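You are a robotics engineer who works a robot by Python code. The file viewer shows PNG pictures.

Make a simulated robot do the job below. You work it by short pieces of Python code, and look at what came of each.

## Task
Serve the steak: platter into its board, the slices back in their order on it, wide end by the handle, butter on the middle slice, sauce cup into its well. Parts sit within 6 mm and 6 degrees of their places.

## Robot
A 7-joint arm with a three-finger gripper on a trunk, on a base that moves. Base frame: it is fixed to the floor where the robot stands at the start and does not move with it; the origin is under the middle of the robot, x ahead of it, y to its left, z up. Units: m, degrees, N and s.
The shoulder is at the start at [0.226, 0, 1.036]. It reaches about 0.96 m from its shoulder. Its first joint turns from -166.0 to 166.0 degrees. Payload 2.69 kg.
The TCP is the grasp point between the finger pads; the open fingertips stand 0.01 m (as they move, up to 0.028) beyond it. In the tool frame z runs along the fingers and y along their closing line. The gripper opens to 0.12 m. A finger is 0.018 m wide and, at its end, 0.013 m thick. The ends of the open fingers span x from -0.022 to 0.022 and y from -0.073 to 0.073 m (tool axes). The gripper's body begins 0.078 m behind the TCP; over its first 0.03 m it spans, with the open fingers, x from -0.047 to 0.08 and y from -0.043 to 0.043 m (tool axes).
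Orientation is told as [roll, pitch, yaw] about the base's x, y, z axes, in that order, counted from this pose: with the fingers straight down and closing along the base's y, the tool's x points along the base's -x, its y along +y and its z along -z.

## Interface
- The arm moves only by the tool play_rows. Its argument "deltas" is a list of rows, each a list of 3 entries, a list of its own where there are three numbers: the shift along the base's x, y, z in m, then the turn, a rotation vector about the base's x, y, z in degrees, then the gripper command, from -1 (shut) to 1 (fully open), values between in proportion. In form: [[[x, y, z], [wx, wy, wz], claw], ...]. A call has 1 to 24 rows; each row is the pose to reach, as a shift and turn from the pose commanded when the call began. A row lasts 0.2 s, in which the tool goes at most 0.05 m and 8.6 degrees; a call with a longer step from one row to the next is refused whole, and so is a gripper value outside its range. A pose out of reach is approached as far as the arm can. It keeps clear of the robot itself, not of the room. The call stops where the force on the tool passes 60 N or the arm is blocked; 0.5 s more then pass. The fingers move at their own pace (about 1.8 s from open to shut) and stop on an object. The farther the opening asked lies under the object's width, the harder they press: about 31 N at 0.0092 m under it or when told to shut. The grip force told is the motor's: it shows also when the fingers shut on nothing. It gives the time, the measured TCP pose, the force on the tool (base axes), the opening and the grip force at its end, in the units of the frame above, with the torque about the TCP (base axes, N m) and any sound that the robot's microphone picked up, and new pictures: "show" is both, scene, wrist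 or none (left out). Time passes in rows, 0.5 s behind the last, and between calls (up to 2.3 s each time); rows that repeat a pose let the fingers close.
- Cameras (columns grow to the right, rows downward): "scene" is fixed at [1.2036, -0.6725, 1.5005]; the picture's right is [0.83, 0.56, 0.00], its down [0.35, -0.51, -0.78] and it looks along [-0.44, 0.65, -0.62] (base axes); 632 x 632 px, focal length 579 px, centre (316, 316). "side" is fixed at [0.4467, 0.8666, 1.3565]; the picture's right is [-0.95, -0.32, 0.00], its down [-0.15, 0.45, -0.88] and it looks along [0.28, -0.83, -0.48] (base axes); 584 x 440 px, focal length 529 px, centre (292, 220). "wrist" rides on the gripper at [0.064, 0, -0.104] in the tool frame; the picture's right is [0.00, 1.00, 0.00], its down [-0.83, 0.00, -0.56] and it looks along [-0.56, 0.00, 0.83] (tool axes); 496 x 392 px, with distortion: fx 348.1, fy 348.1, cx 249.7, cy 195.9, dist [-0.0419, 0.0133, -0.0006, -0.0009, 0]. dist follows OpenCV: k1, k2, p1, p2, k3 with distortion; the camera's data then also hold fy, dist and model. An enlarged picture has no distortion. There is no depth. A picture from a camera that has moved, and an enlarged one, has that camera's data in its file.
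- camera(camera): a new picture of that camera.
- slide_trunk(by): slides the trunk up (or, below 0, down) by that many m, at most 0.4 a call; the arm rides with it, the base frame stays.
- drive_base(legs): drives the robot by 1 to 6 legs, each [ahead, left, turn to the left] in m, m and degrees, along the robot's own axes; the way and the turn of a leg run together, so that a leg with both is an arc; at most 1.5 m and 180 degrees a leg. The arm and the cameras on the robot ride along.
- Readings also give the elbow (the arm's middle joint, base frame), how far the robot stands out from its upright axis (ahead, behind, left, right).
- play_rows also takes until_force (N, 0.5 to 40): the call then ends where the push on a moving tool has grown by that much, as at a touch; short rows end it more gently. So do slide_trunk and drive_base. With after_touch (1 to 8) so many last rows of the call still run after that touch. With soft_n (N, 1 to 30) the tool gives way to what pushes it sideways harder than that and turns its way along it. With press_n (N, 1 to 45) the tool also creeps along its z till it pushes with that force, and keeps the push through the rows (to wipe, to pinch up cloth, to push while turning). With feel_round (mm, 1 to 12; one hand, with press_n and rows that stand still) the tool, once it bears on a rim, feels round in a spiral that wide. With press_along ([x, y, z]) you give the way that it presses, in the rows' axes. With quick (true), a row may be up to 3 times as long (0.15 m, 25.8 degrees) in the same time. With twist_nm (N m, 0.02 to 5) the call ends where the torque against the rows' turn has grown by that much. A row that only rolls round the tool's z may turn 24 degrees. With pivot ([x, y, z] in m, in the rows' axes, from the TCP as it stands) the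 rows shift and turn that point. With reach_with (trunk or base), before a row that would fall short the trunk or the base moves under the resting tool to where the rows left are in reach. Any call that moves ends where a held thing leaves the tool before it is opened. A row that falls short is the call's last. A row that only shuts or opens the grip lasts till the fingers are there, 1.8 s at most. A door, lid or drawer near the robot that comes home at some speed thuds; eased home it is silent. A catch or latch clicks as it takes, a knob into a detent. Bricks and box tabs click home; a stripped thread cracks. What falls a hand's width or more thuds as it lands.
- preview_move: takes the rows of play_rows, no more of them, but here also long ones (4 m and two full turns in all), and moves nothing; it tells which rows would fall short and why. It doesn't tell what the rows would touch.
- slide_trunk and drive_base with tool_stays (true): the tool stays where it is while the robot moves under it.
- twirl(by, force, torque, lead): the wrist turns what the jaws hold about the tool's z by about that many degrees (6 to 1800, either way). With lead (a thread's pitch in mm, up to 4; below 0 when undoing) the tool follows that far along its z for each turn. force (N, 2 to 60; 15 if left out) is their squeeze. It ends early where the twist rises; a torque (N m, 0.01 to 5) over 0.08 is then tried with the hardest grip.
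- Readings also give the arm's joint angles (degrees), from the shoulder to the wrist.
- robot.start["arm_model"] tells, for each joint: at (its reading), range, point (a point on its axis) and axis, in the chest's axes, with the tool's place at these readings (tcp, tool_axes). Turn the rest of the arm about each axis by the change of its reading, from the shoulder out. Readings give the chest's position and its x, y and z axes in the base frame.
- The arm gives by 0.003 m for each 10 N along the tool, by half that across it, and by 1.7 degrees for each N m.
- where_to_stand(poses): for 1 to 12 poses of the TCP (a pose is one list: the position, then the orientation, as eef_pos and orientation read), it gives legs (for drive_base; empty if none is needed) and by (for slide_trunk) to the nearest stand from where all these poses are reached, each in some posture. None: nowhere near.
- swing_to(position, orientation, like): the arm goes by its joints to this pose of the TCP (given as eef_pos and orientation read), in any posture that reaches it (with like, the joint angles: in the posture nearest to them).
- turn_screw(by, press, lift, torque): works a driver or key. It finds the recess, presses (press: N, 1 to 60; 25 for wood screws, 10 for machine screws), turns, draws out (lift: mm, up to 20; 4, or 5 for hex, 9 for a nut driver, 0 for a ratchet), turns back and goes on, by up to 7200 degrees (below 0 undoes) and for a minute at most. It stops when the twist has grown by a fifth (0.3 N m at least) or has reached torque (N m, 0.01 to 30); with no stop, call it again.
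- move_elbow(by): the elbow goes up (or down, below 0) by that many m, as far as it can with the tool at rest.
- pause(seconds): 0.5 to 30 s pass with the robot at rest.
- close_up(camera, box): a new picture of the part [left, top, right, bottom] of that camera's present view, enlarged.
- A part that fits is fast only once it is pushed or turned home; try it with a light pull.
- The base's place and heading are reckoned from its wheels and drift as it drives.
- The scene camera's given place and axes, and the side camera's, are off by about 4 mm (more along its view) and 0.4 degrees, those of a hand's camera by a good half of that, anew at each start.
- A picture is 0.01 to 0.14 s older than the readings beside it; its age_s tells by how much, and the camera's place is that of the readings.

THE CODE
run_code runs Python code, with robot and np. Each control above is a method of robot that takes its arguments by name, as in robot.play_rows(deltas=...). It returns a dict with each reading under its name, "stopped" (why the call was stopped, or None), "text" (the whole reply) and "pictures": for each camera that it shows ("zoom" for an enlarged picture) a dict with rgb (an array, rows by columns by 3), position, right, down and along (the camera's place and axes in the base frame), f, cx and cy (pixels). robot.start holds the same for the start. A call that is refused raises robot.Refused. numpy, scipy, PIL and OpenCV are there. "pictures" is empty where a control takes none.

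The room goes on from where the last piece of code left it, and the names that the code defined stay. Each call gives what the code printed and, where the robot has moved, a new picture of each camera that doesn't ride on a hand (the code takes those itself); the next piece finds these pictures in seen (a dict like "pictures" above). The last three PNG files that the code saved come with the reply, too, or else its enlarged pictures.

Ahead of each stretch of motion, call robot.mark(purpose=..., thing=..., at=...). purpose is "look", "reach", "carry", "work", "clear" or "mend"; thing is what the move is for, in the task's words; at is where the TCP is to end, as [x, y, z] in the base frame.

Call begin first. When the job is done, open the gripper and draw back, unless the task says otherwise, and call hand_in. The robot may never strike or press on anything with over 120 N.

Request:
begin()

```text
The code runs in /workdir/runs/start0.
clock: 0.0
eef_pos: [0.4373, -0.2348, 1.0593]
orientation: [0.0, 0.0, 0.0]
force: [-0.8, -0.4, 0.7]
ft_torque: [-0.01, 0.02, 0.02]
grip_width: 0.1201
grasp_force: 0.1
joint angles: [-25.4, 116.6, 57.7, 122.5, 50.0, 99.4, 71.7]
elbow: [0.5231, 0.1071, 1.2147]
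trunk travel left (down, up): [-0.613, 0.0]
robot x, y, heading: [0.0017, -0.0031, 0.2]
stands out: [0.597, 0.306, 0.306, 0.316]
chest position: [0.126, -0.0003, 1.0357]
chest axes: [[1.0, 0.0, 0.0], [0.0, 1.0, 0.0], [0.0, 0.0, 1.0]]
at 0 s; pictures: scene, side
```

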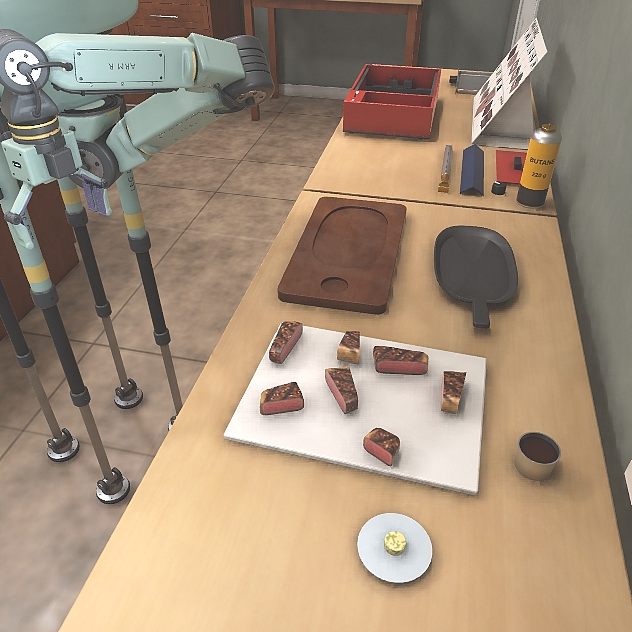

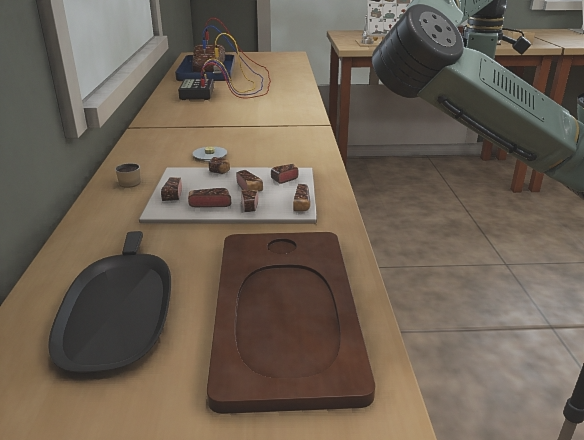

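```python
print(robot.start.keys())
for k,v in robot.start.items():
    if k not in('pictures',): print(k,v)
for k,p in robot.start['pictures'].items():
    print(k,{a:b for a,b in p.items() if a!='rgb'})
a=robot.close_up(camera='scene',box=[220,300,500,510])
b=robot.close_up(camera='scene',box=[260,180,540,340])
c=robot.close_up(camera='side',box=[100,130,330,240])
print(a['text'])
print({k:v for k,v in a['pictures']['zoom'].items() if k!='rgb'}, a['pictures']['zoom']['rgb'].shape)
```

```text
dict_keys(['stopped', 'text', 'clock', 'eef_pos', 'orientation', 'force', 'ft_torque', 'grip_width', 'grasp_force', 'joint angles', 'elbow', 'trunk travel left (down, up)', 'robot x, y, heading', 'stands out', 'chest position', 'chest axes', 'pictures', 'arm_model'])
stopped None
text clock: 0.0
eef_pos: [0.4373, -0.2348, 1.0593]
orientation: [0.0, 0.0, 0.0]
force: [-0.8, -0.4, 0.7]
ft_torque: [-0.01, 0.02, 0.02]
grip_width: 0.1201
grasp_force: 0.1
joint angles: [-25.4, 116.6, 57.7, 122.5, 50.0, 99.4, 71.7]
elbow: [0.5231, 0.1071, 1.2147]
trunk travel left (down, up): [-0.613, 0.0]
robot x, y, heading: [0.0017, -0.0031, 0.2]
stands out: [0.597, 0.306, 0.306, 0.316]
chest position: [0.126, -0.0003, 1.0357]
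chest axes: [[1.0, 0.0, 0.0], [0.0, 1.0, 0.0], [0.0, 0.0, 1.0]]
clock 0.0
eef_pos [0.4373, -0.2348, 1.0593]
orientation [0.0, 0.0, 0.0]
force [-0.8, -0.4, 0.7]
ft_torque [-0.01, 0.02, 0.02]
grip_width 0.1201
grasp_force 0.1
joint angles [-25.4, 116.6, 57.7, 122.5, 50.0, 99.4, 71.7]
elbow [0.5231, 0.1071, 1.2147]
trunk travel left (down, up) [-0.613, 0.0]
robot x, y, heading [0.0017, -0.0031, 0.2]
stands out [0.597, 0.306, 0.306, 0.316]
chest position [0.126, -0.0003, 1.0357]
chest axes [[1.0, 0.0, 0.0], [0.0, 1.0, 0.0], [0.0, 0.0, 1.0]]
arm_model {'at': [-25.42, 116.57, 57.71, 122.46, 50.03, 99.38, 71.72], 'range': [[-164.0, 164.0], [-66.0, 124.0], [-147.0, 147.0], [2.0, 147.0], [-164.0, 164.0], [-115.0, 115.0], [-172.0, 172.0]], 'point': [[0.1, 0.0, 0.1], [0.1, 0.0, 0.0], [0.1872, 0.0415, 0.0483], [0.396, 0.1076, 0.1779], [0.3872, -0.0053, 0.219], [0.3114, -0.2346, 0.259], [0.3114, -0.2346, 0.189]], 'axis': [[0.0, 0.0, -1.0], [0.4292, -0.9032, 0.0], [0.8078, 0.3839, 0.4473], [0.5708, -0.3201, -0.7561], [-0.3094, -0.9368, 0.163], [0.9495, -0.3136, 0.0], [0.0, 0.0, -1.0]], 'slides': [False, False, False, False, False, False, False], 'tcp': [0.3114, -0.2346, 0.0236], 'tool_axes': [[-1.0, 0.0, 0.0], [0.0, 1.0, 0.0], [0.0, 0.0, -1.0]]}
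scene {'position': array([ 1.2036, -0.6725,  1.5005]), 'right': array([0.8293, 0.5587, 0.    ]), 'down': array([ 0.3469, -0.5149, -0.784 ]), 'along': array([-0.438 ,  0.6502, -0.6208]), 'f': 579.2, 'cx': 316.0, 'cy': 316.0, 'age_s': 0.13}
wrist {'position': array([ 0.3731, -0.2359,  1.164 ]), 'right': array([-0.0046,  1.    ,  0.001 ]), 'down': array([0.8313, 0.0032, 0.5557]), 'along': array([ 0.5557,  0.0034, -0.8313]), 'f': 348.1, 'cx': 249.7, 'cy': 195.9, 'fy': 348.1, 'dist': array([-0.0419,  0.0133, -0.0006, -0.0009,  0.    ]), 'model': 'radial', 'age_s': 0.132}
side {'position': array([0.4467, 0.8666, 1.3565]), 'right': array([-0.9464, -0.3229,  0.    ]), 'down': array([-0.154 ,  0.4514, -0.8789]), 'along': array([ 0.2838, -0.8318, -0.477 ]), 'f': 529.2, 'cx': 292.0, 'cy': 220.0, 'age_s': 0.134}
2.26 times; it has an f, cx and cy of its own
{'position': array([ 1.2036, -0.6725,  1.5005]), 'right': array([0.8293, 0.5587, 0.    ]), 'down': array([ 0.3469, -0.5149, -0.784 ]), 'along': array([-0.438 ,  0.6502, -0.6208]), 'f': 1307.3, 'cx': 216.7, 'cy': 115.1, 'age_s': 0.13} (632, 632, 3)
at 0 s; pictures: 002_zoom.png, 003_zoom.png, 004_zoom.png
```

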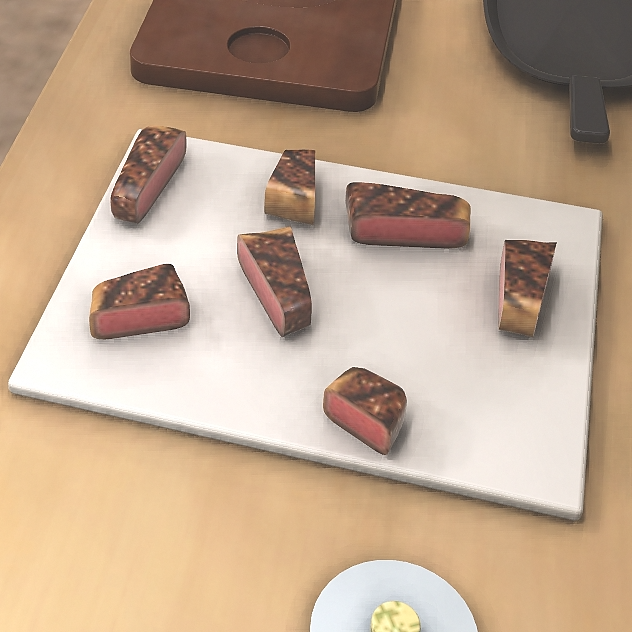

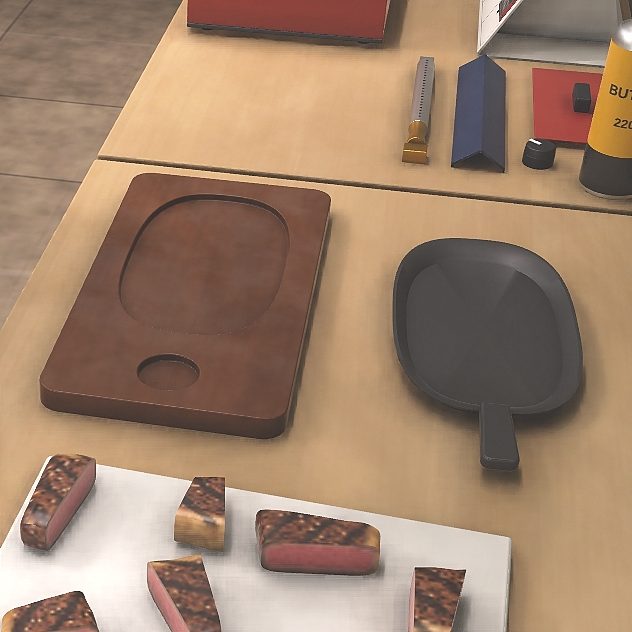

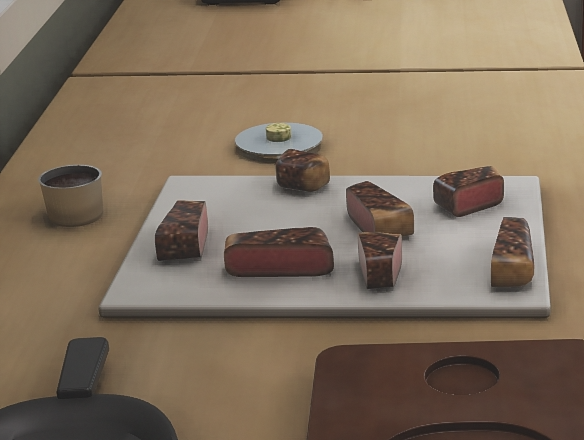

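```python
import cv2
from PIL import Image
from scipy.spatial.transform import Rotation as Rot
np.set_printoptions(precision=4,suppress=True)
def ray(p,u,v):
    if p.get('dist') is not None and np.any(p.get('dist')):
        K=np.array([[p['f'],0,p['cx']],[0,p.get('fy',p['f']),p['cy']],[0,0,1]])
        x,y=cv2.undistortPoints(np.array([[[u,v]]],float),K,np.array(p['dist']))[0,0]
    else:
        x=(u-p['cx'])/p['f']; y=(v-p['cy'])/p.get('fy',p['f'])
    d=np.array(p['along'])+x*np.array(p['right'])+y*np.array(p['down'])
    return np.array(p['position']),d/np.linalg.norm(d)
def onz(p,u,v,z):
    o,d=ray(p,u,v); return o+d*(z-o[2])/d[2]
def tri(*obs):
    A=np.zeros((3,3));b=np.zeros(3);R=[]
    for p,u,v in obs:
        o,d=ray(p,u,v);M=np.eye(3)-np.outer(d,d);A+=M;b+=M@o;R.append((o,M))
    X=np.linalg.solve(A,b)
    return X,[round(float(np.linalg.norm(M@(X-o))),4) for o,M in R]
def proj(p,X):
    X=np.atleast_2d(X)-np.array(p['position'])
    z=X@np.array(p['along']);x=X@np.array(p['right'])/z;y=X@np.array(p['down'])/z
    if p.get('dist') is not None:
        k1,k2,p1,p2,k3=p['dist'];r2=x*x+y*y;s=1+k1*r2+k2*r2**2+k3*r2**3
        x,y=x*s+2*p1*x*y+p2*(r2+2*x*x),y*s+p1*(r2+2*y*y)+2*p2*x*y
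    return np.stack([p['f']*x+p['cx'],p.get('fy',p['f'])*y+p['cy']],1)
def zoom(cam,box):
    return robot.close_up(camera=cam,box=list(box))['pictures']['zoom']
def save(img,name):
    Image.fromarray(img).save(name)
ZA=a['pictures']['zoom'];ZB=b['pictures']['zoom'];ZC=c['pictures']['zoom']
S0=robot.start['pictures']['scene'];D0=robot.start['pictures']['side'];W0=robot.start['pictures']['wrist']
# white board corners (top)
print(tri((ZA,8,385),(ZC,539,177)))
print(tri((ZA,583,514),(ZC,169,177)))
print(tri((ZA,602,210),(ZC,100,308)))
print(tri((ZA,139,129),(ZC,550,307)))
print('butter',tri((S0,395,540),(ZC,278,126)))
print('cup',tri((S0,539,447),(ZC,71,175)))
print('well',tri((ZB,168,371),(ZC,462,374)))
save(W0['rgb'],'w0.png')
Z1=zoom('scene',[250,310,370,430]);Z2=zoom('scene',[355,330,485,470])
save(Z1['rgb'],'z1.png');save(Z2['rgb'],'z2.png')
```

```text
(array([ 0.7884, -0.2927,  0.8472]), [0.0011, 0.0011])
(array([ 1.1287, -0.1776,  0.8462]), [0.0012, 0.0012])
(array([1.0415, 0.0769, 0.8474]), [0.0002, 0.0002])
(array([ 0.7027, -0.0387,  0.8485]), [0.0003, 0.0003])
butter (array([ 1.0733, -0.3058,  0.8597]), [0.0022, 0.0022])
cup (array([ 1.1731, -0.0875,  0.878 ]), [0.0012, 0.0012])
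well (array([0.7273, 0.0986, 0.8603]), [0.0006, 0.0006])
at 0 s; pictures: w0.png, z1.png, z2.png
```

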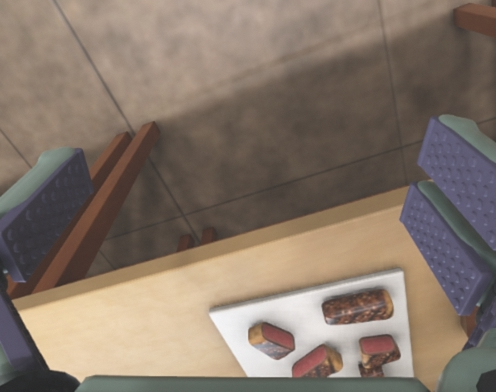

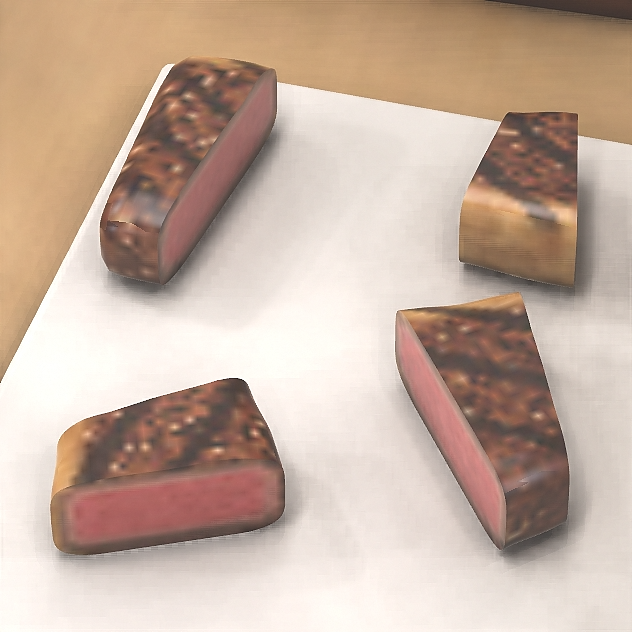

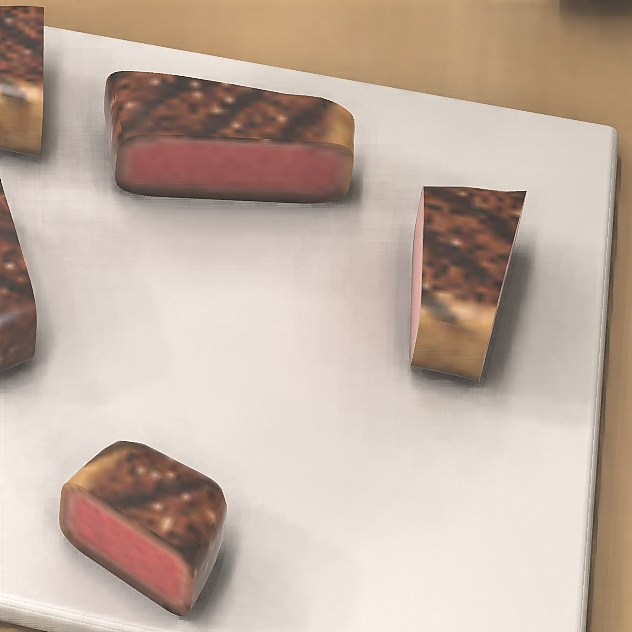

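```python
def rect(p,x0,x1,y0,y1,z,res=0.0005):
    # picture: right = -y (robot's right), up = +x
    xs=np.arange(x1,x0,-res);ys=np.arange(y1,y0,-res)
    X,Y=np.meshgrid(xs,ys,indexing='ij')
    P=np.stack([X.ravel(),Y.ravel(),np.full(X.size,z)],1)
    uv=proj(p,P).astype(np.float32).reshape(X.shape+(2,))
    return cv2.remap(p['rgb'],uv[...,0],uv[...,1],cv2.INTER_CUBIC)
def grid(img,x0,x1,y0,y1,res=0.0005,step=0.02):
    img=img.copy()
    for x in np.arange(np.ceil(x0/step)*step,x1,step):
        r=int(round((x1-x)/res)); cv2.line(img,(0,r),(8,r),(0,0,255),1); cv2.putText(img,'%.2f'%x,(10,r+4),0,0.35,(0,0,255),1)
    for y in np.arange(np.ceil(y0/step)*step,y1,step):
        c=int(round((y1-y)/res)); cv2.line(img,(c,0),(c,8),(0,0,255),1); cv2.putText(img,'%.2f'%y,(c-14,20),0,0.33,(0,0,255),1)
    return img
Z3=zoom('side',[150,150,240,218]);Z4=zoom('side',[228,150,322,221])
save(Z3['rgb'],'z3.png');save(Z4['rgb'],'z4.png')
save(grid(rect(ZA,0.68,1.14,-0.32,0.1,0.875),0.68,1.14,-0.32,0.1),'r1.png')
```

```text
at 0 s; pictures: z3.png, z4.png, r1.png
```

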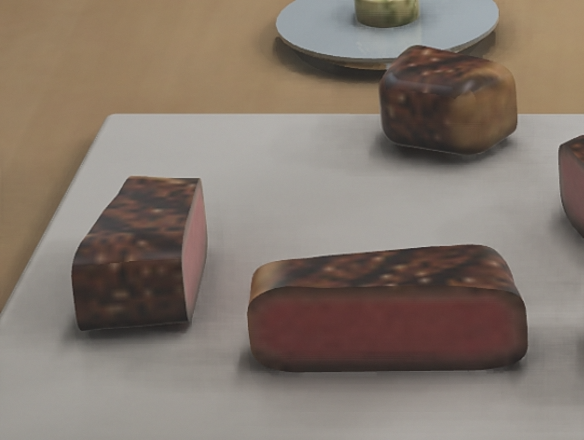

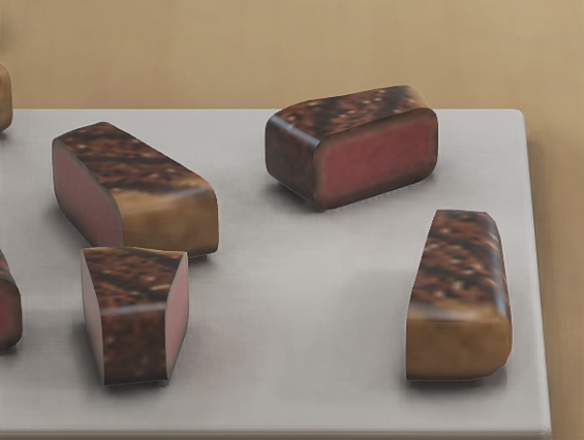

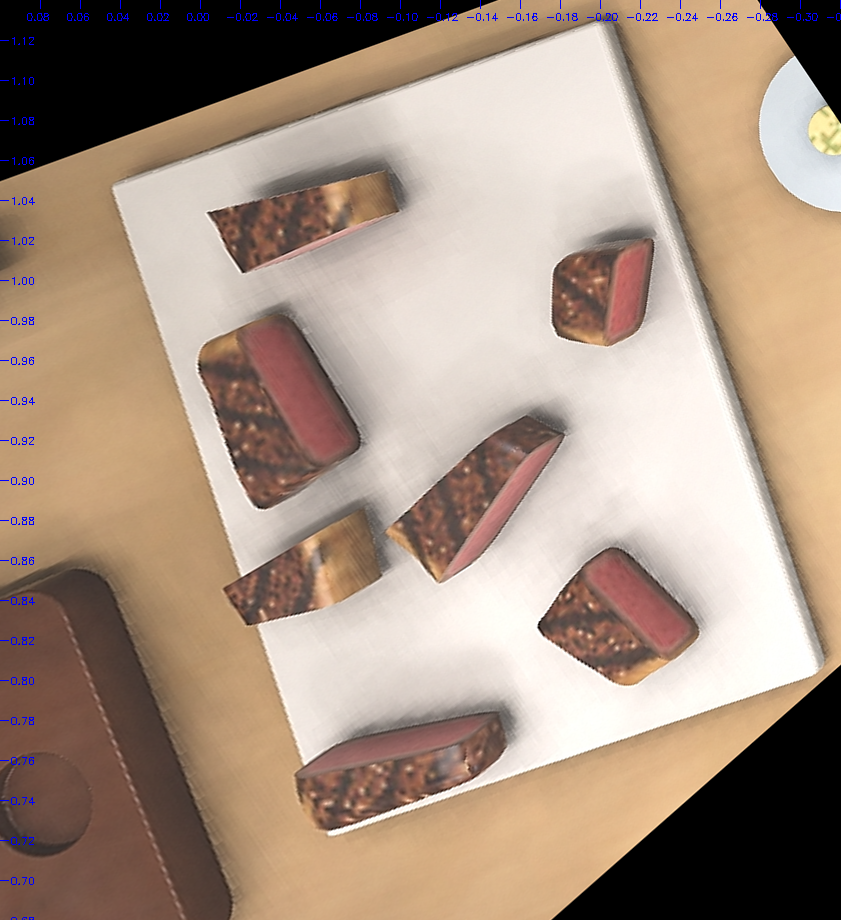

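```python
P1=zoom('scene',[420,215,540,335]);P2=zoom('side',[30,225,230,385]);B2=zoom('side',[170,225,430,420])
save(P1['rgb'],'p1.png');save(P2['rgb'],'p2.png');save(B2['rgb'],'b2.png')
```

```text
at 0 s; pictures: p1.png, p2.png, b2.png
```

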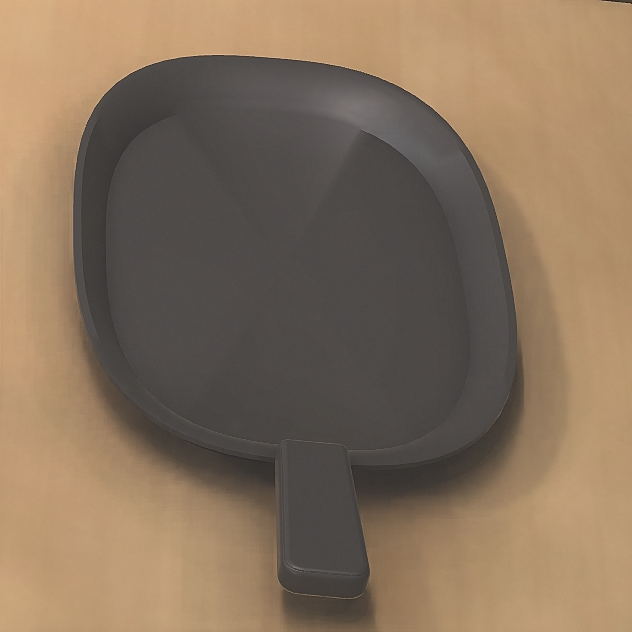

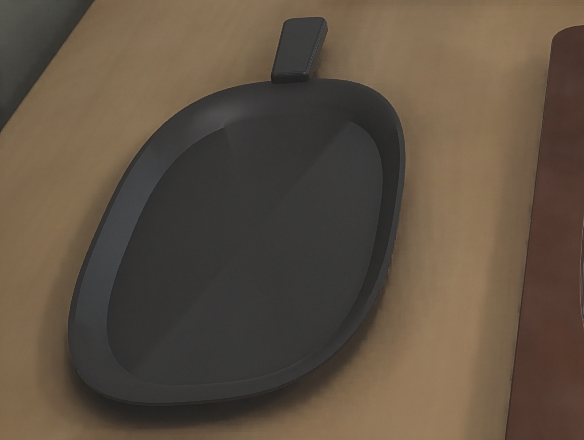

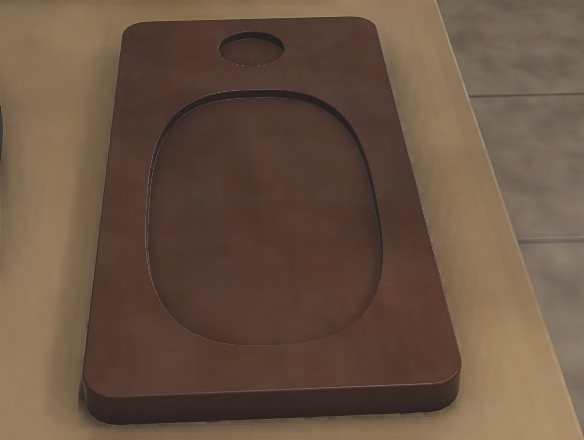

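```python
print('handle root L',tri((P1,281,440),(P2,309,73)))
print('handle root R',tri((P1,346,446),(P2,272,74)))
print('handle tip L',tri((P1,283,566),(P2,326,19)))
print('handle tip R',tri((P1,367,572),(P2,285,20)))
B1=zoom('scene',[270,180,420,330]);save(B1['rgb'],'b1.png')
def bright(im,g=0.6): return (255*(im/255.)**g).astype(np.uint8)
for z in (0.861,):
    r1=rect(ZB,0.53,1.06,0.0,0.48,z,0.00075); r2=rect(D0,0.53,1.06,0.0,0.48,z,0.00075)
    save(np.hstack([grid(bright(r1,.8),0.53,1.06,0.0,0.48,0.00075,0.04),grid(bright(r2),0.53,1.06,0.0,0.48,0.00075,0.04)]),'r2.png')
```

```text
handle root L (array([0.9646, 0.2025, 0.8612]), [0.0002, 0.0002])
handle root R (array([0.9853, 0.2118, 0.8616]), [0.0003, 0.0003])
handle tip L (array([0.9926, 0.1377, 0.8607]), [0.0008, 0.0008])
handle tip R (array([1.0172, 0.1493, 0.8616]), [0.0009, 0.0009])
at 0 s; pictures: b1.png, r2.png
```

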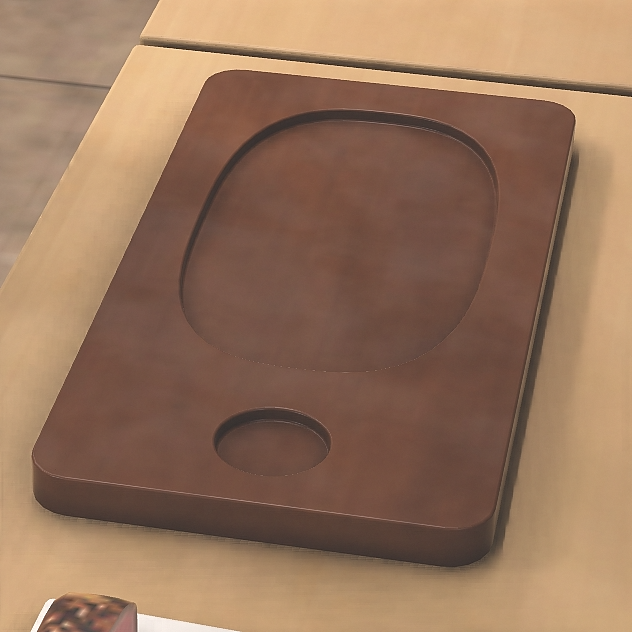

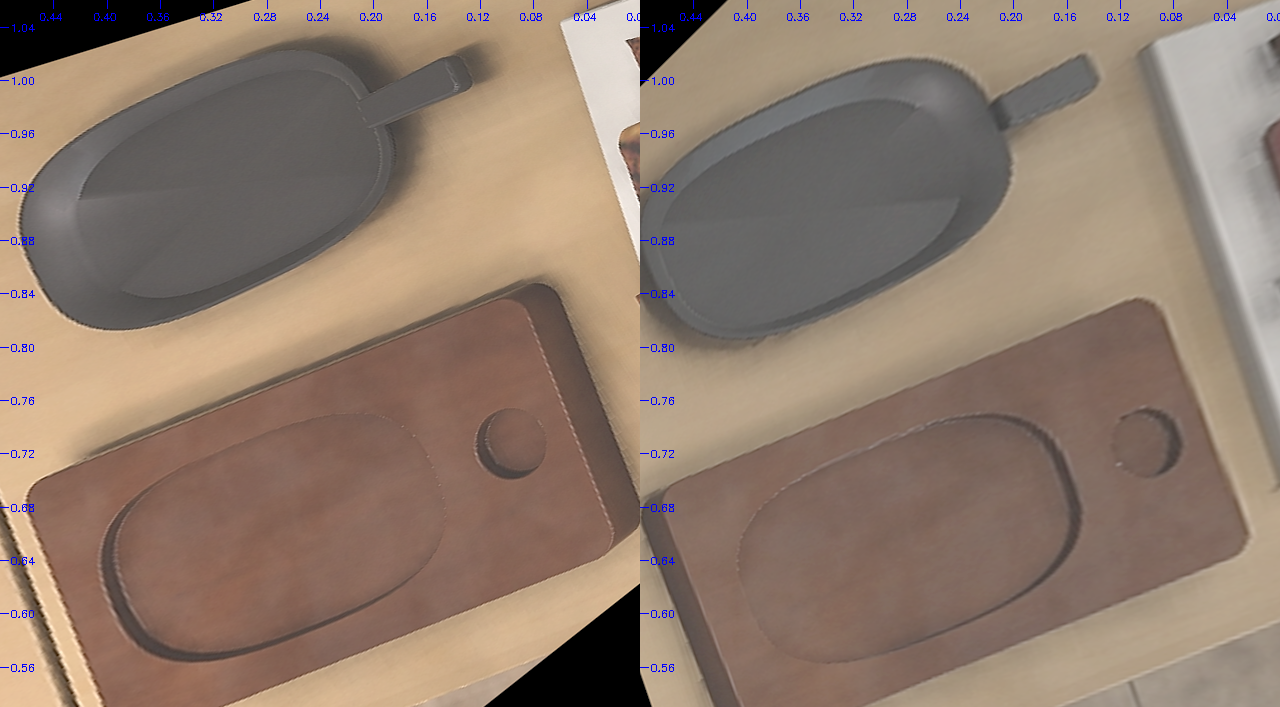

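```python
C1=zoom('scene',[495,410,585,500]);C2=zoom('side',[95,150,175,210]);U1=zoom('scene',[350,500,440,590]);U2=zoom('side',[175,130,255,190])
def pair(a,b):
    h=max(a.shape[0],b.shape[0]);o=np.zeros((h,a.shape[1]+b.shape[1],3),np.uint8);o[:a.shape[0],:a.shape[1]]=a;o[:b.shape[0],a.shape[1]:]=b;return o
save(pair(C1['rgb'],C2['rgb']),'c.png');save(pair(U1['rgb'],U2['rgb']),'u.png')
# table edge as intersection of two planes
def plane(p,a,b):
    o,d1=ray(p,*a);_,d2=ray(p,*b);n=np.cross(d1,d2);n/=np.linalg.norm(n);return n,n@o
E1=zoom('scene',[50,180,400,630]);E2=zoom('side',[300,120,584,440])
save(pair(E1['rgb'],E2['rgb']),'e.png')
for uv in [(210,311),(401,269)]: print(onz(W0,*uv,0.847))
```

```text
[ 0.7812 -0.2899  0.847 ]
[ 0.6978 -0.0387  0.847 ]
at 0 s; pictures: c.png, u.png, e.png
```

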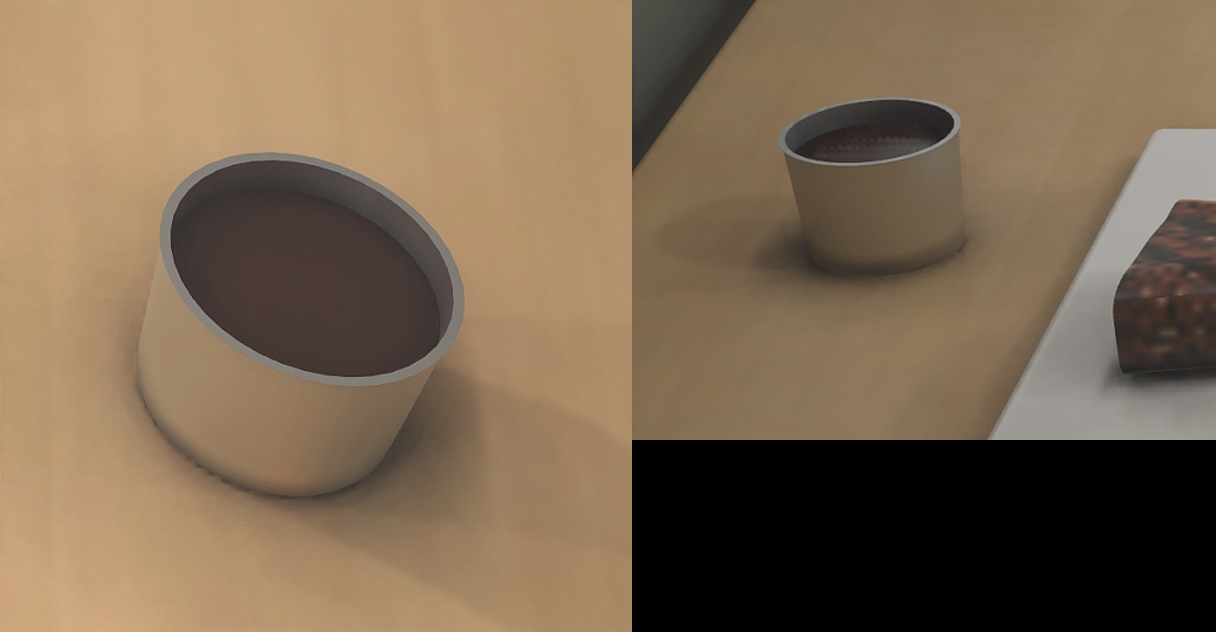

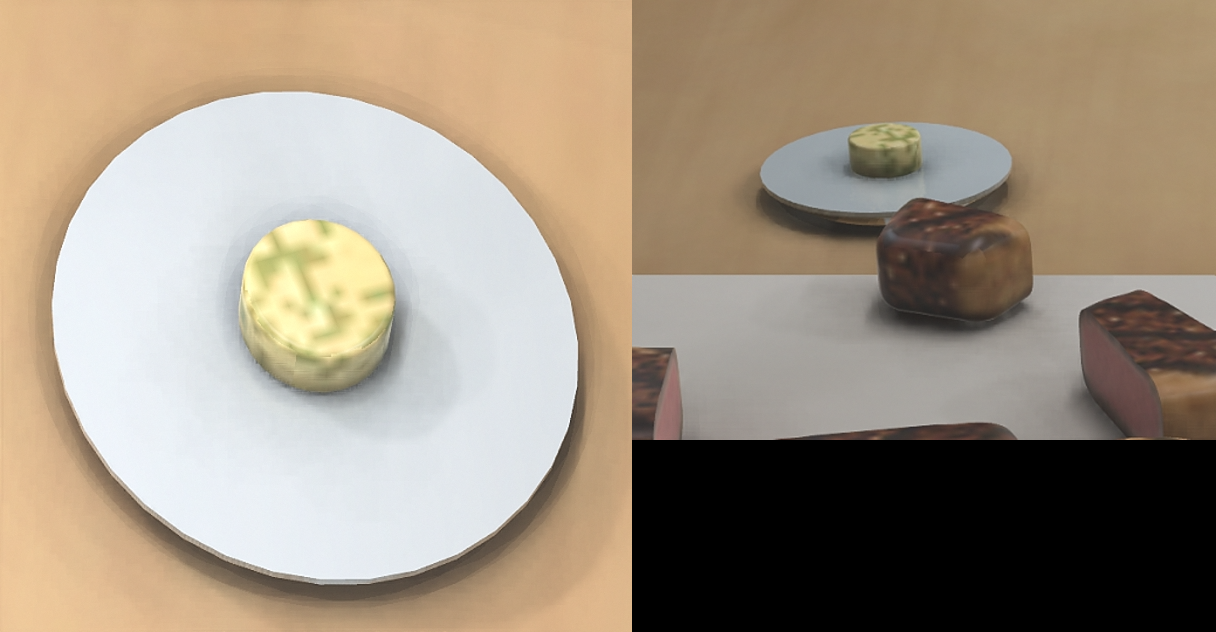

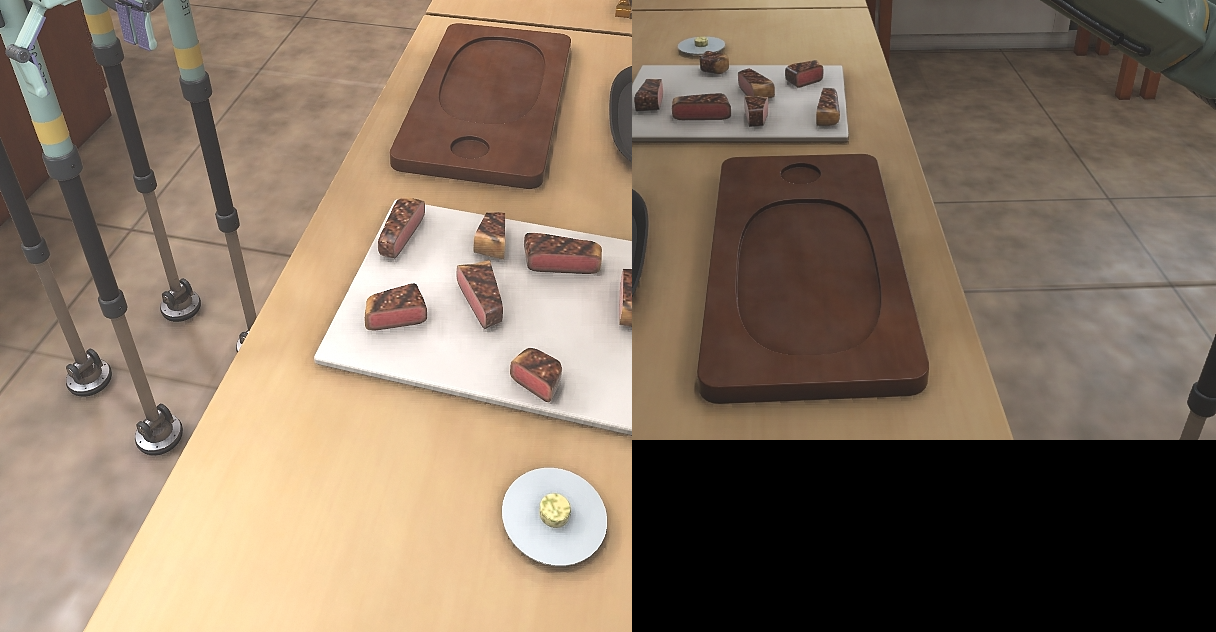

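```python
for uv in [(426,16),(84,630)]: print(onz(E1,*uv,0.836))
for uv in [(866-632,10),(1013-632,438)]: print(onz(E2,*uv,0.836))
for uv in [(25,304),(405,203)]: print(onz(W0,*uv,0.833))
from scipy.optimize import least_squares
def fitcirc(obs,z0):
    def res(q):
        r=[]
        for p,pts in obs:
            for u,v in pts:
                X=onz(p,u,v,q[2]);r.append(np.hypot(X[0]-q[0],X[1]-q[1])-q[3])
        return np.array(r)
    X0=np.mean([onz(obs[0][0],u,v,z0) for u,v in obs[0][1]],0)
    s=least_squares(res,[X0[0],X0[1],z0,0.02]);return s.x,np.abs(s.fun).max()
print('cup rim',fitcirc([(C1,[(160,233),(270,152),(464,300),(355,386),(400,202),(220,335)]),(C2,[(779-632,143),(961-632,120),(890-632,98),(850-632,165)])],0.878))
print('butter top',fitcirc([(U1,[(243,280),(315,220),(395,295),(322,355)]),(U2,[(849-632,138),(921-632,134),(885-632,122),(885-632,149)])],0.86))
print('saucer',fitcirc([(U1,[(52,310),(290,91),(578,360),(340,579)]),(U2,[(761-632,174),(1012-632,162),(900-632,122),(860-632,212)])],0.85))
print('well',fitcirc([(B1,[(213,441),(272,407),(331,443),(272,476)]),(B2,[(218,49),(252,31),(285,47),(252,66)])],0.86))
for pts in ([(140,385),(290,497),(200,470),(380,463)],):
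    for z in (0.833,0.836,0.839):
        print(z,[np.round(np.hypot(*(onz(C1,u,v,z)[:2]-[1.1731,-0.0875])),4) for u,v in pts])
```

```text
[0.4235 0.428  0.836 ]
[ 0.8105 -0.5928  0.836 ]
[ 0.8396 -0.6382  0.836 ]
[0.4232 0.4121 0.836 ]
[ 0.7877 -0.565   0.833 ]
[ 0.6037 -0.0526  0.833 ]
cup rim (array([ 1.1739, -0.0881,  0.8766,  0.0277]), np.float64(0.0019983617033622995))
butter top (array([ 1.0736, -0.3059,  0.8585,  0.013 ]), np.float64(0.001984647925330414))
saucer (array([ 1.0735, -0.3057,  0.8468,  0.0449]), np.float64(0.001882750884433862))
well (array([0.7273, 0.0988, 0.8597, 0.027 ]), np.float64(0.0005905250543194497))
0.833 [np.float64(0.0232), np.float64(0.0218), np.float64(0.0226), np.float64(0.0238)]
0.836 [np.float64(0.0241), np.float64(0.024), np.float64(0.025), np.float64(0.024)]
0.839 [np.float64(0.0252), np.float64(0.0263), np.float64(0.0275), np.float64(0.0246)]
at 0 s; pictures: none, as the robot has not moved
```

```python
cen={'A':(0.745,-0.09),'B':(0.85,-0.04),'C':(0.93,-0.025),'D':(1.028,-0.042),'E':(0.885,-0.128),'F':(0.82,-0.198),'G':(0.995,-0.19)}
ZS={};ZD={}
for k,(x,y) in cen.items():
    u,v=proj(S0,[x,y,0.862])[0];ZS[k]=zoom('scene',[int(u-52),int(v-52),int(u+53),int(v+53)])
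    u,v=proj(D0,[x,y,0.862])[0];ZD[k]=zoom('side',[int(u-48),int(v-36),int(u+49),int(v+37)])
# top height by texture correlation
for k,(x,y) in cen.items():
    best=[]
    for z in np.arange(0.868,0.884,0.001):
        h=0.009
        r1=cv2.cvtColor(rect(ZS[k],x-h,x+h,y-h,y+h,z,0.0003),cv2.COLOR_RGB2GRAY).astype(np.float32)
        r2=cv2.cvtColor(rect(ZD[k],x-h-0.006,x+h+0.006,y-h-0.006,y+h+0.006,z,0.0003),cv2.COLOR_RGB2GRAY).astype(np.float32)
        m=cv2.matchTemplate(cv2.GaussianBlur(r2,(0,0),2),cv2.GaussianBlur(r1,(0,0),3),cv2.TM_CCOEFF_NORMED)
        i,j=np.unravel_index(m.argmax(),m.shape);best.append((np.hypot(i-20,j-20),round(z,3),round(float(m.max()),2),int(i-20),int(j-20)))
    print(k,sorted([b for b in best if b[2]>0.6])[:1])
def tile(ims,n):
    h=max(i.shape[0] for i in ims);w=max(i.shape[1] for i in ims);R=(len(ims)+n-1)//n
    o=np.zeros((R*h,n*w,3),np.uint8)
    for t,i in enumerate(ims): o[(t//n)*h:(t//n)*h+i.shape[0],(t%n)*w:(t%n)*w+i.shape[1]]=i
    return o
ims=[];ims2=[]
for k,(x,y) in cen.items():
    h=0.06
    ims.append(grid(rect(ZS[k],x-h,x+h,y-h,y+h,0.875,0.0003),x-h,x+h,y-h,y+h,0.0003))
    ims2.append(grid(bright(rect(ZD[k],x-h,x+h,y-h,y+h,0.875,0.0003)),x-h,x+h,y-h,y+h,0.0003))
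save(tile(ims,4),'s1.png');save(tile(ims2,4),'s2.png')
```

```text
A [(np.float64(9.219544457292887), np.float64(0.881), 0.8, -6, -7)]
B [(np.float64(7.280109889280518), np.float64(0.88), 0.95, -7, -2)]
C [(np.float64(12.083045973594572), np.float64(0.879), 0.91, -11, 5)]
D [(np.float64(8.48528137423857), np.float64(0.88), 0.97, -6, -6)]
E [(np.float64(7.615773105863909), np.float64(0.874), 0.63, -3, -7)]
F []
G [(np.float64(11.40175425099138), np.float64(0.88), 0.9, -7, -9)]
at 0 s; pictures: s1.png, s2.png
```

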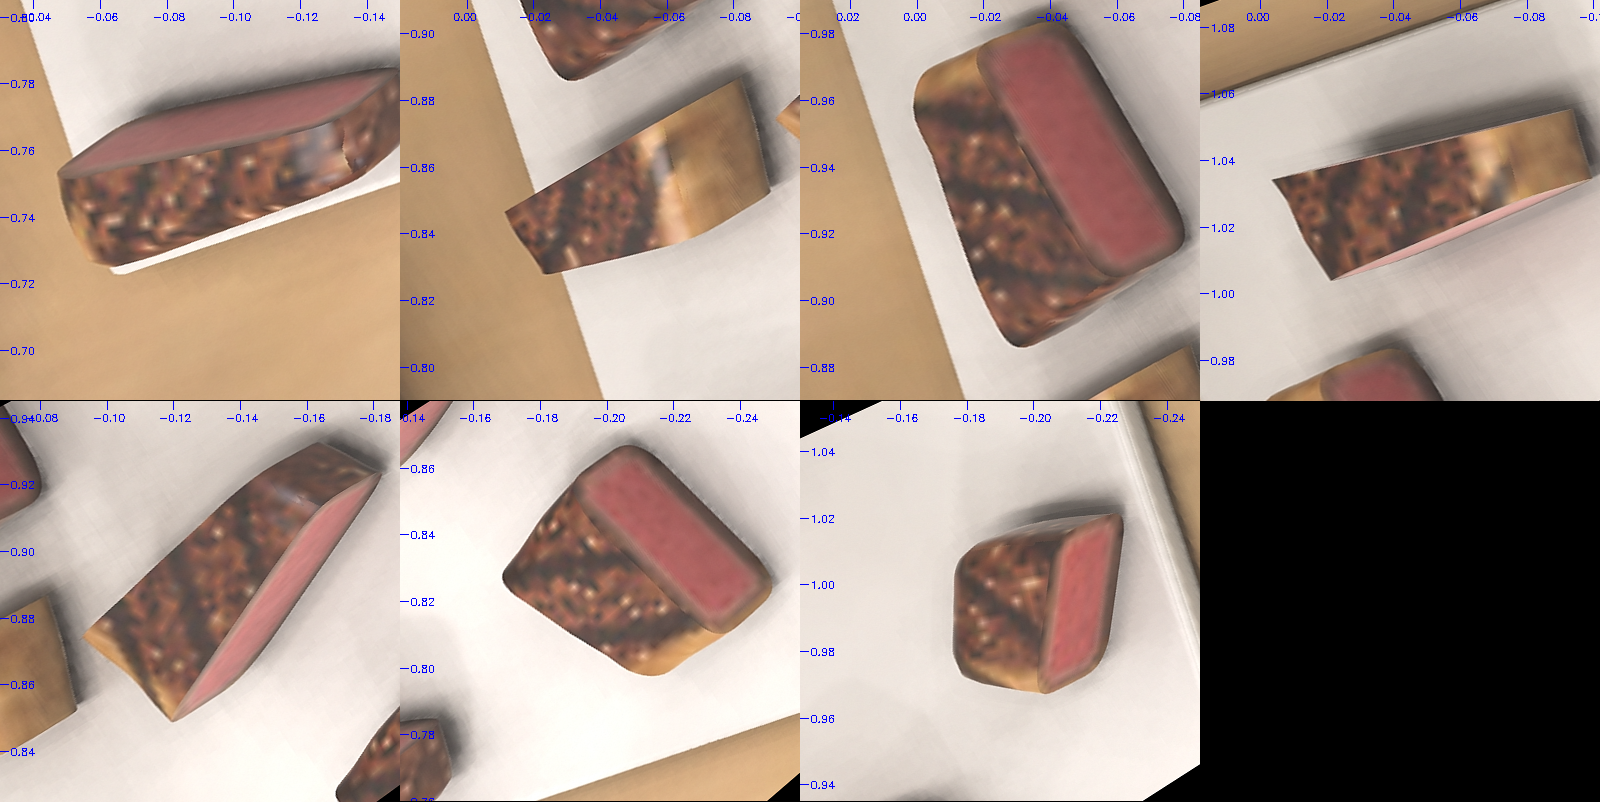

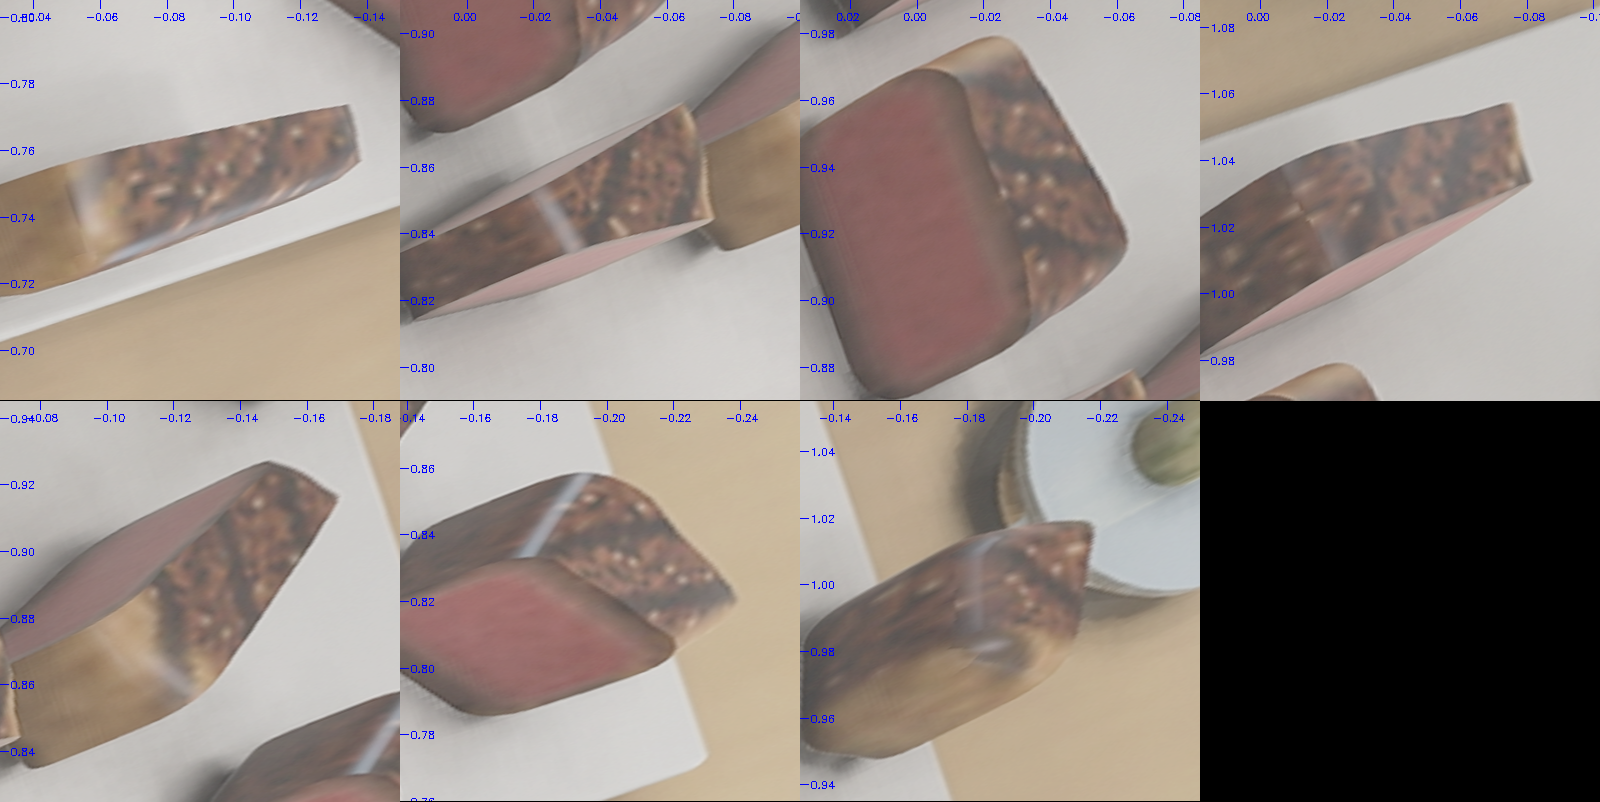

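```python
TH=np.radians(20.7);EU=np.array([np.cos(TH),np.sin(TH),0]);EV=np.array([-np.sin(TH),np.cos(TH),0])
poses=[[0.982,0.19,0.875,0,0,23],[0.595,0.42,0.89,0,0,200],[1.174,-0.088,0.875,0,0,20],[1.174,-0.088,0.93,0,0,20],[1.074,-0.306,0.875,0,0,0],[0.727,0.099,0.89,0,0,20],[0.75,-0.09,0.875,0,0,14],[0.648,0.276,0.89,0,0,-69],[0.648,0.276,0.89,0,0,111],[1.03,-0.04,0.875,0,0,17],[0.82,-0.2,0.875,0,0,-40]]
r=robot.where_to_stand(poses=poses);print(r['text'])
AM=robot.start['arm_model']
R0=np.diag([-1.,1,-1])
def fk(q):
    T=np.eye(4);pts=[]
    for i in range(7):
        ax=np.array(AM['axis'][i]);ax=ax/np.linalg.norm(ax);p=np.array(AM['point'][i])
        pts.append((T@np.r_[p,1])[:3])
        R=Rot.from_rotvec(ax*np.radians(q[i]-AM['at'][i])).as_matrix();M=np.eye(4);M[:3,:3]=R;M[:3,3]=p-R@p;T=T@M
    return (T@np.r_[AM['tcp'],1])[:3],T[:3,:3]@R0,np.array(pts)
lo=np.array(AM['range'])[:,0];hi=np.array(AM['range'])[:,1]
def ik(p,R,q0,w=0.002):
    def f(q):
        a,b,_=fk(q);return np.r_[(a-p)*100,Rot.from_matrix(b@R.T).as_rotvec()*30,(q-q0)*w]
    s=least_squares(f,np.clip(q0,lo+.1,hi-.1),bounds=(lo,hi));return s.x,np.linalg.norm(s.fun[:6])
def Rz(d): return Rot.from_euler('z',d,degrees=True).as_matrix()
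for bu,bv,hd in [(0.19,-0.27,20.7),(0.2,-0.3,20.7)]:
    B=bu*EU+bv*EV;ch=B+Rz(hd)@[0.126,0,1.0357]
    print(B)
    for P in poses:
        q=np.array(AM['at']);p0=np.array(AM['tcp']);p1=Rz(-hd)@(np.array(P[:3])-ch)
        for t in np.linspace(0,1,8)[1:]:
            q,e=ik(p0+(p1-p0)*t,Rz((P[5]-hd)*t)@R0,q)
        print(P,np.round(q),round(e,2))
```

```text
legs: [[0.375, -0.075, 0.0]]
by: -0.2
[ 0.2732 -0.1854  0.    ]
[0.982, 0.19, 0.875, 0, 0, 23] [-52.  91.  80.  84.  90. 100. 145.] 0.0
[0.595, 0.42, 0.89, 0, 0, 200] [-104.   93.   80.   94.   86.  100.   11.] 0.0
[1.174, -0.088, 0.875, 0, 0, 20] [ -3.  97.  90.  44.  85.  95. 139.] 0.0
[1.174, -0.088, 0.93, 0, 0, 20] [ -1. 101.  88.  39.  84.  99. 142.] 0.0
[1.074, -0.306, 0.875, 0, 0, 0] [  4.  99.  90.  71.  82.  92. 126.] 0.0
[0.727, 0.099, 0.89, 0, 0, 20] [-82.  77.  67. 137.  82. 115. 127.] 0.0
[0.75, -0.09, 0.875, 0, 0, 14] [-56.  92.  74. 146.  76.  97.  95.] 0.0
[0.648, 0.276, 0.89, 0, 0, -69] [-79.  92.  75. 147.  82. 115. 172.] 27.32
[0.648, 0.276, 0.89, 0, 0, 111] [-103.   83.   71.  119.   87.  110.   74.] 0.0
[1.03, -0.04, 0.875, 0, 0, 17] [-32.  96.  85.  91.  84.  95. 124.] 0.0
[0.82, -0.2, 0.875, 0, 0, -40] [-29.  92.  78. 132.  80.  98. 137.] 0.0
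[ 0.2931 -0.2099  0.    ]
[0.982, 0.19, 0.875, 0, 0, 23] [-55.  90.  79.  85.  91. 101. 148.] 0.0
[0.595, 0.42, 0.89, 0, 0, 200] [-104.   92.   79.   89.   89.  101.   16.] 0.0
[1.174, -0.088, 0.875, 0, 0, 20] [-10.  97.  89.  53.  85.  95. 137.] 0.0
[1.174, -0.088, 0.93, 0, 0, 20] [ -8. 101.  87.  50.  84.  99. 138.] 0.0
[1.074, -0.306, 0.875, 0, 0, 0] [ -2.  99.  89.  79.  82.  92. 124.] 0.0
[0.727, 0.099, 0.89, 0, 0, 20] [-88.  77.  67. 137.  82. 115. 133.] 0.0
[0.75, -0.09, 0.875, 0, 0, 14] [-60.  86.  72. 147.  75. 104.  99.] 1.0
[0.648, 0.276, 0.89, 0, 0, -69] [-81.  93.  77. 147.  84. 115. 172.] 29.37
[0.648, 0.276, 0.89, 0, 0, 111] [-104.   81.   70.  116.   89.  112.   79.] 0.0
[1.03, -0.04, 0.875, 0, 0, 17] [-37.  95.  84.  95.  84.  96. 125.] 0.0
[0.82, -0.2, 0.875, 0, 0, -40] [-34.  90.  76. 137.  80. 100. 138.] 0.0
at 0 s; pictures: scene, side
```

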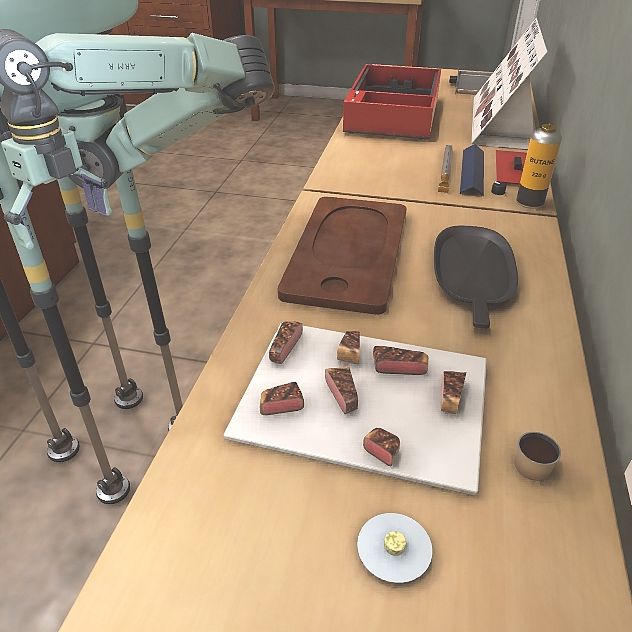

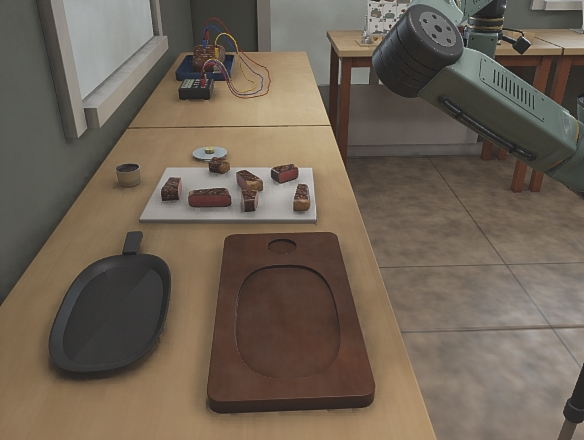

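```python
tgt=0.182*EU-0.27*EV-np.array([0.0017,-0.0031,0]);th=20.5
leg=Rz(-th/2-0.2)@tgt/ (np.sin(np.radians(th/2))/np.radians(th/2))
tcp_end=0.182*EU-0.27*EV+Rz(20.7)@np.array([0.4373,-0.2348,1.0593])
robot.mark(purpose='reach',thing='platter',at=[round(float(v),3) for v in tcp_end])
r=robot.drive_base(legs=[[float(leg[0]),float(leg[1]),th]]);print(r['text']);last=r
W1=robot.camera(camera='wrist')['pictures']['wrist'];save(W1['rgb'],'w1.png')
```

```text
clock: 2.6
eef_pos: [0.7545, -0.2621, 1.0594]
orientation: [0.0, 0.0, 19.7]
force: [-0.3, -0.3, -0.4]
ft_torque: [-0.01, 0.01, 0.02]
grip_width: 0.1201
grasp_force: 0.1
joint angles: [-25.4, 116.6, 57.7, 122.5, 50.0, 99.4, 71.7]
elbow: [0.7184, 0.0881, 1.2142]
trunk travel left (down, up): [-0.613, 0.0]
robot x, y, heading: [0.2653, -0.1882, 19.8]
stands out: [0.598, 0.306, 0.306, 0.316]
chest position: [0.3824, -0.1448, 1.0366]
chest axes: [[0.9416, 0.3367, -0.0004], [-0.3367, 0.9416, 0.0002], [0.0004, 0.0, 1.0]]
at 3 s; pictures: scene, side, w1.png
```

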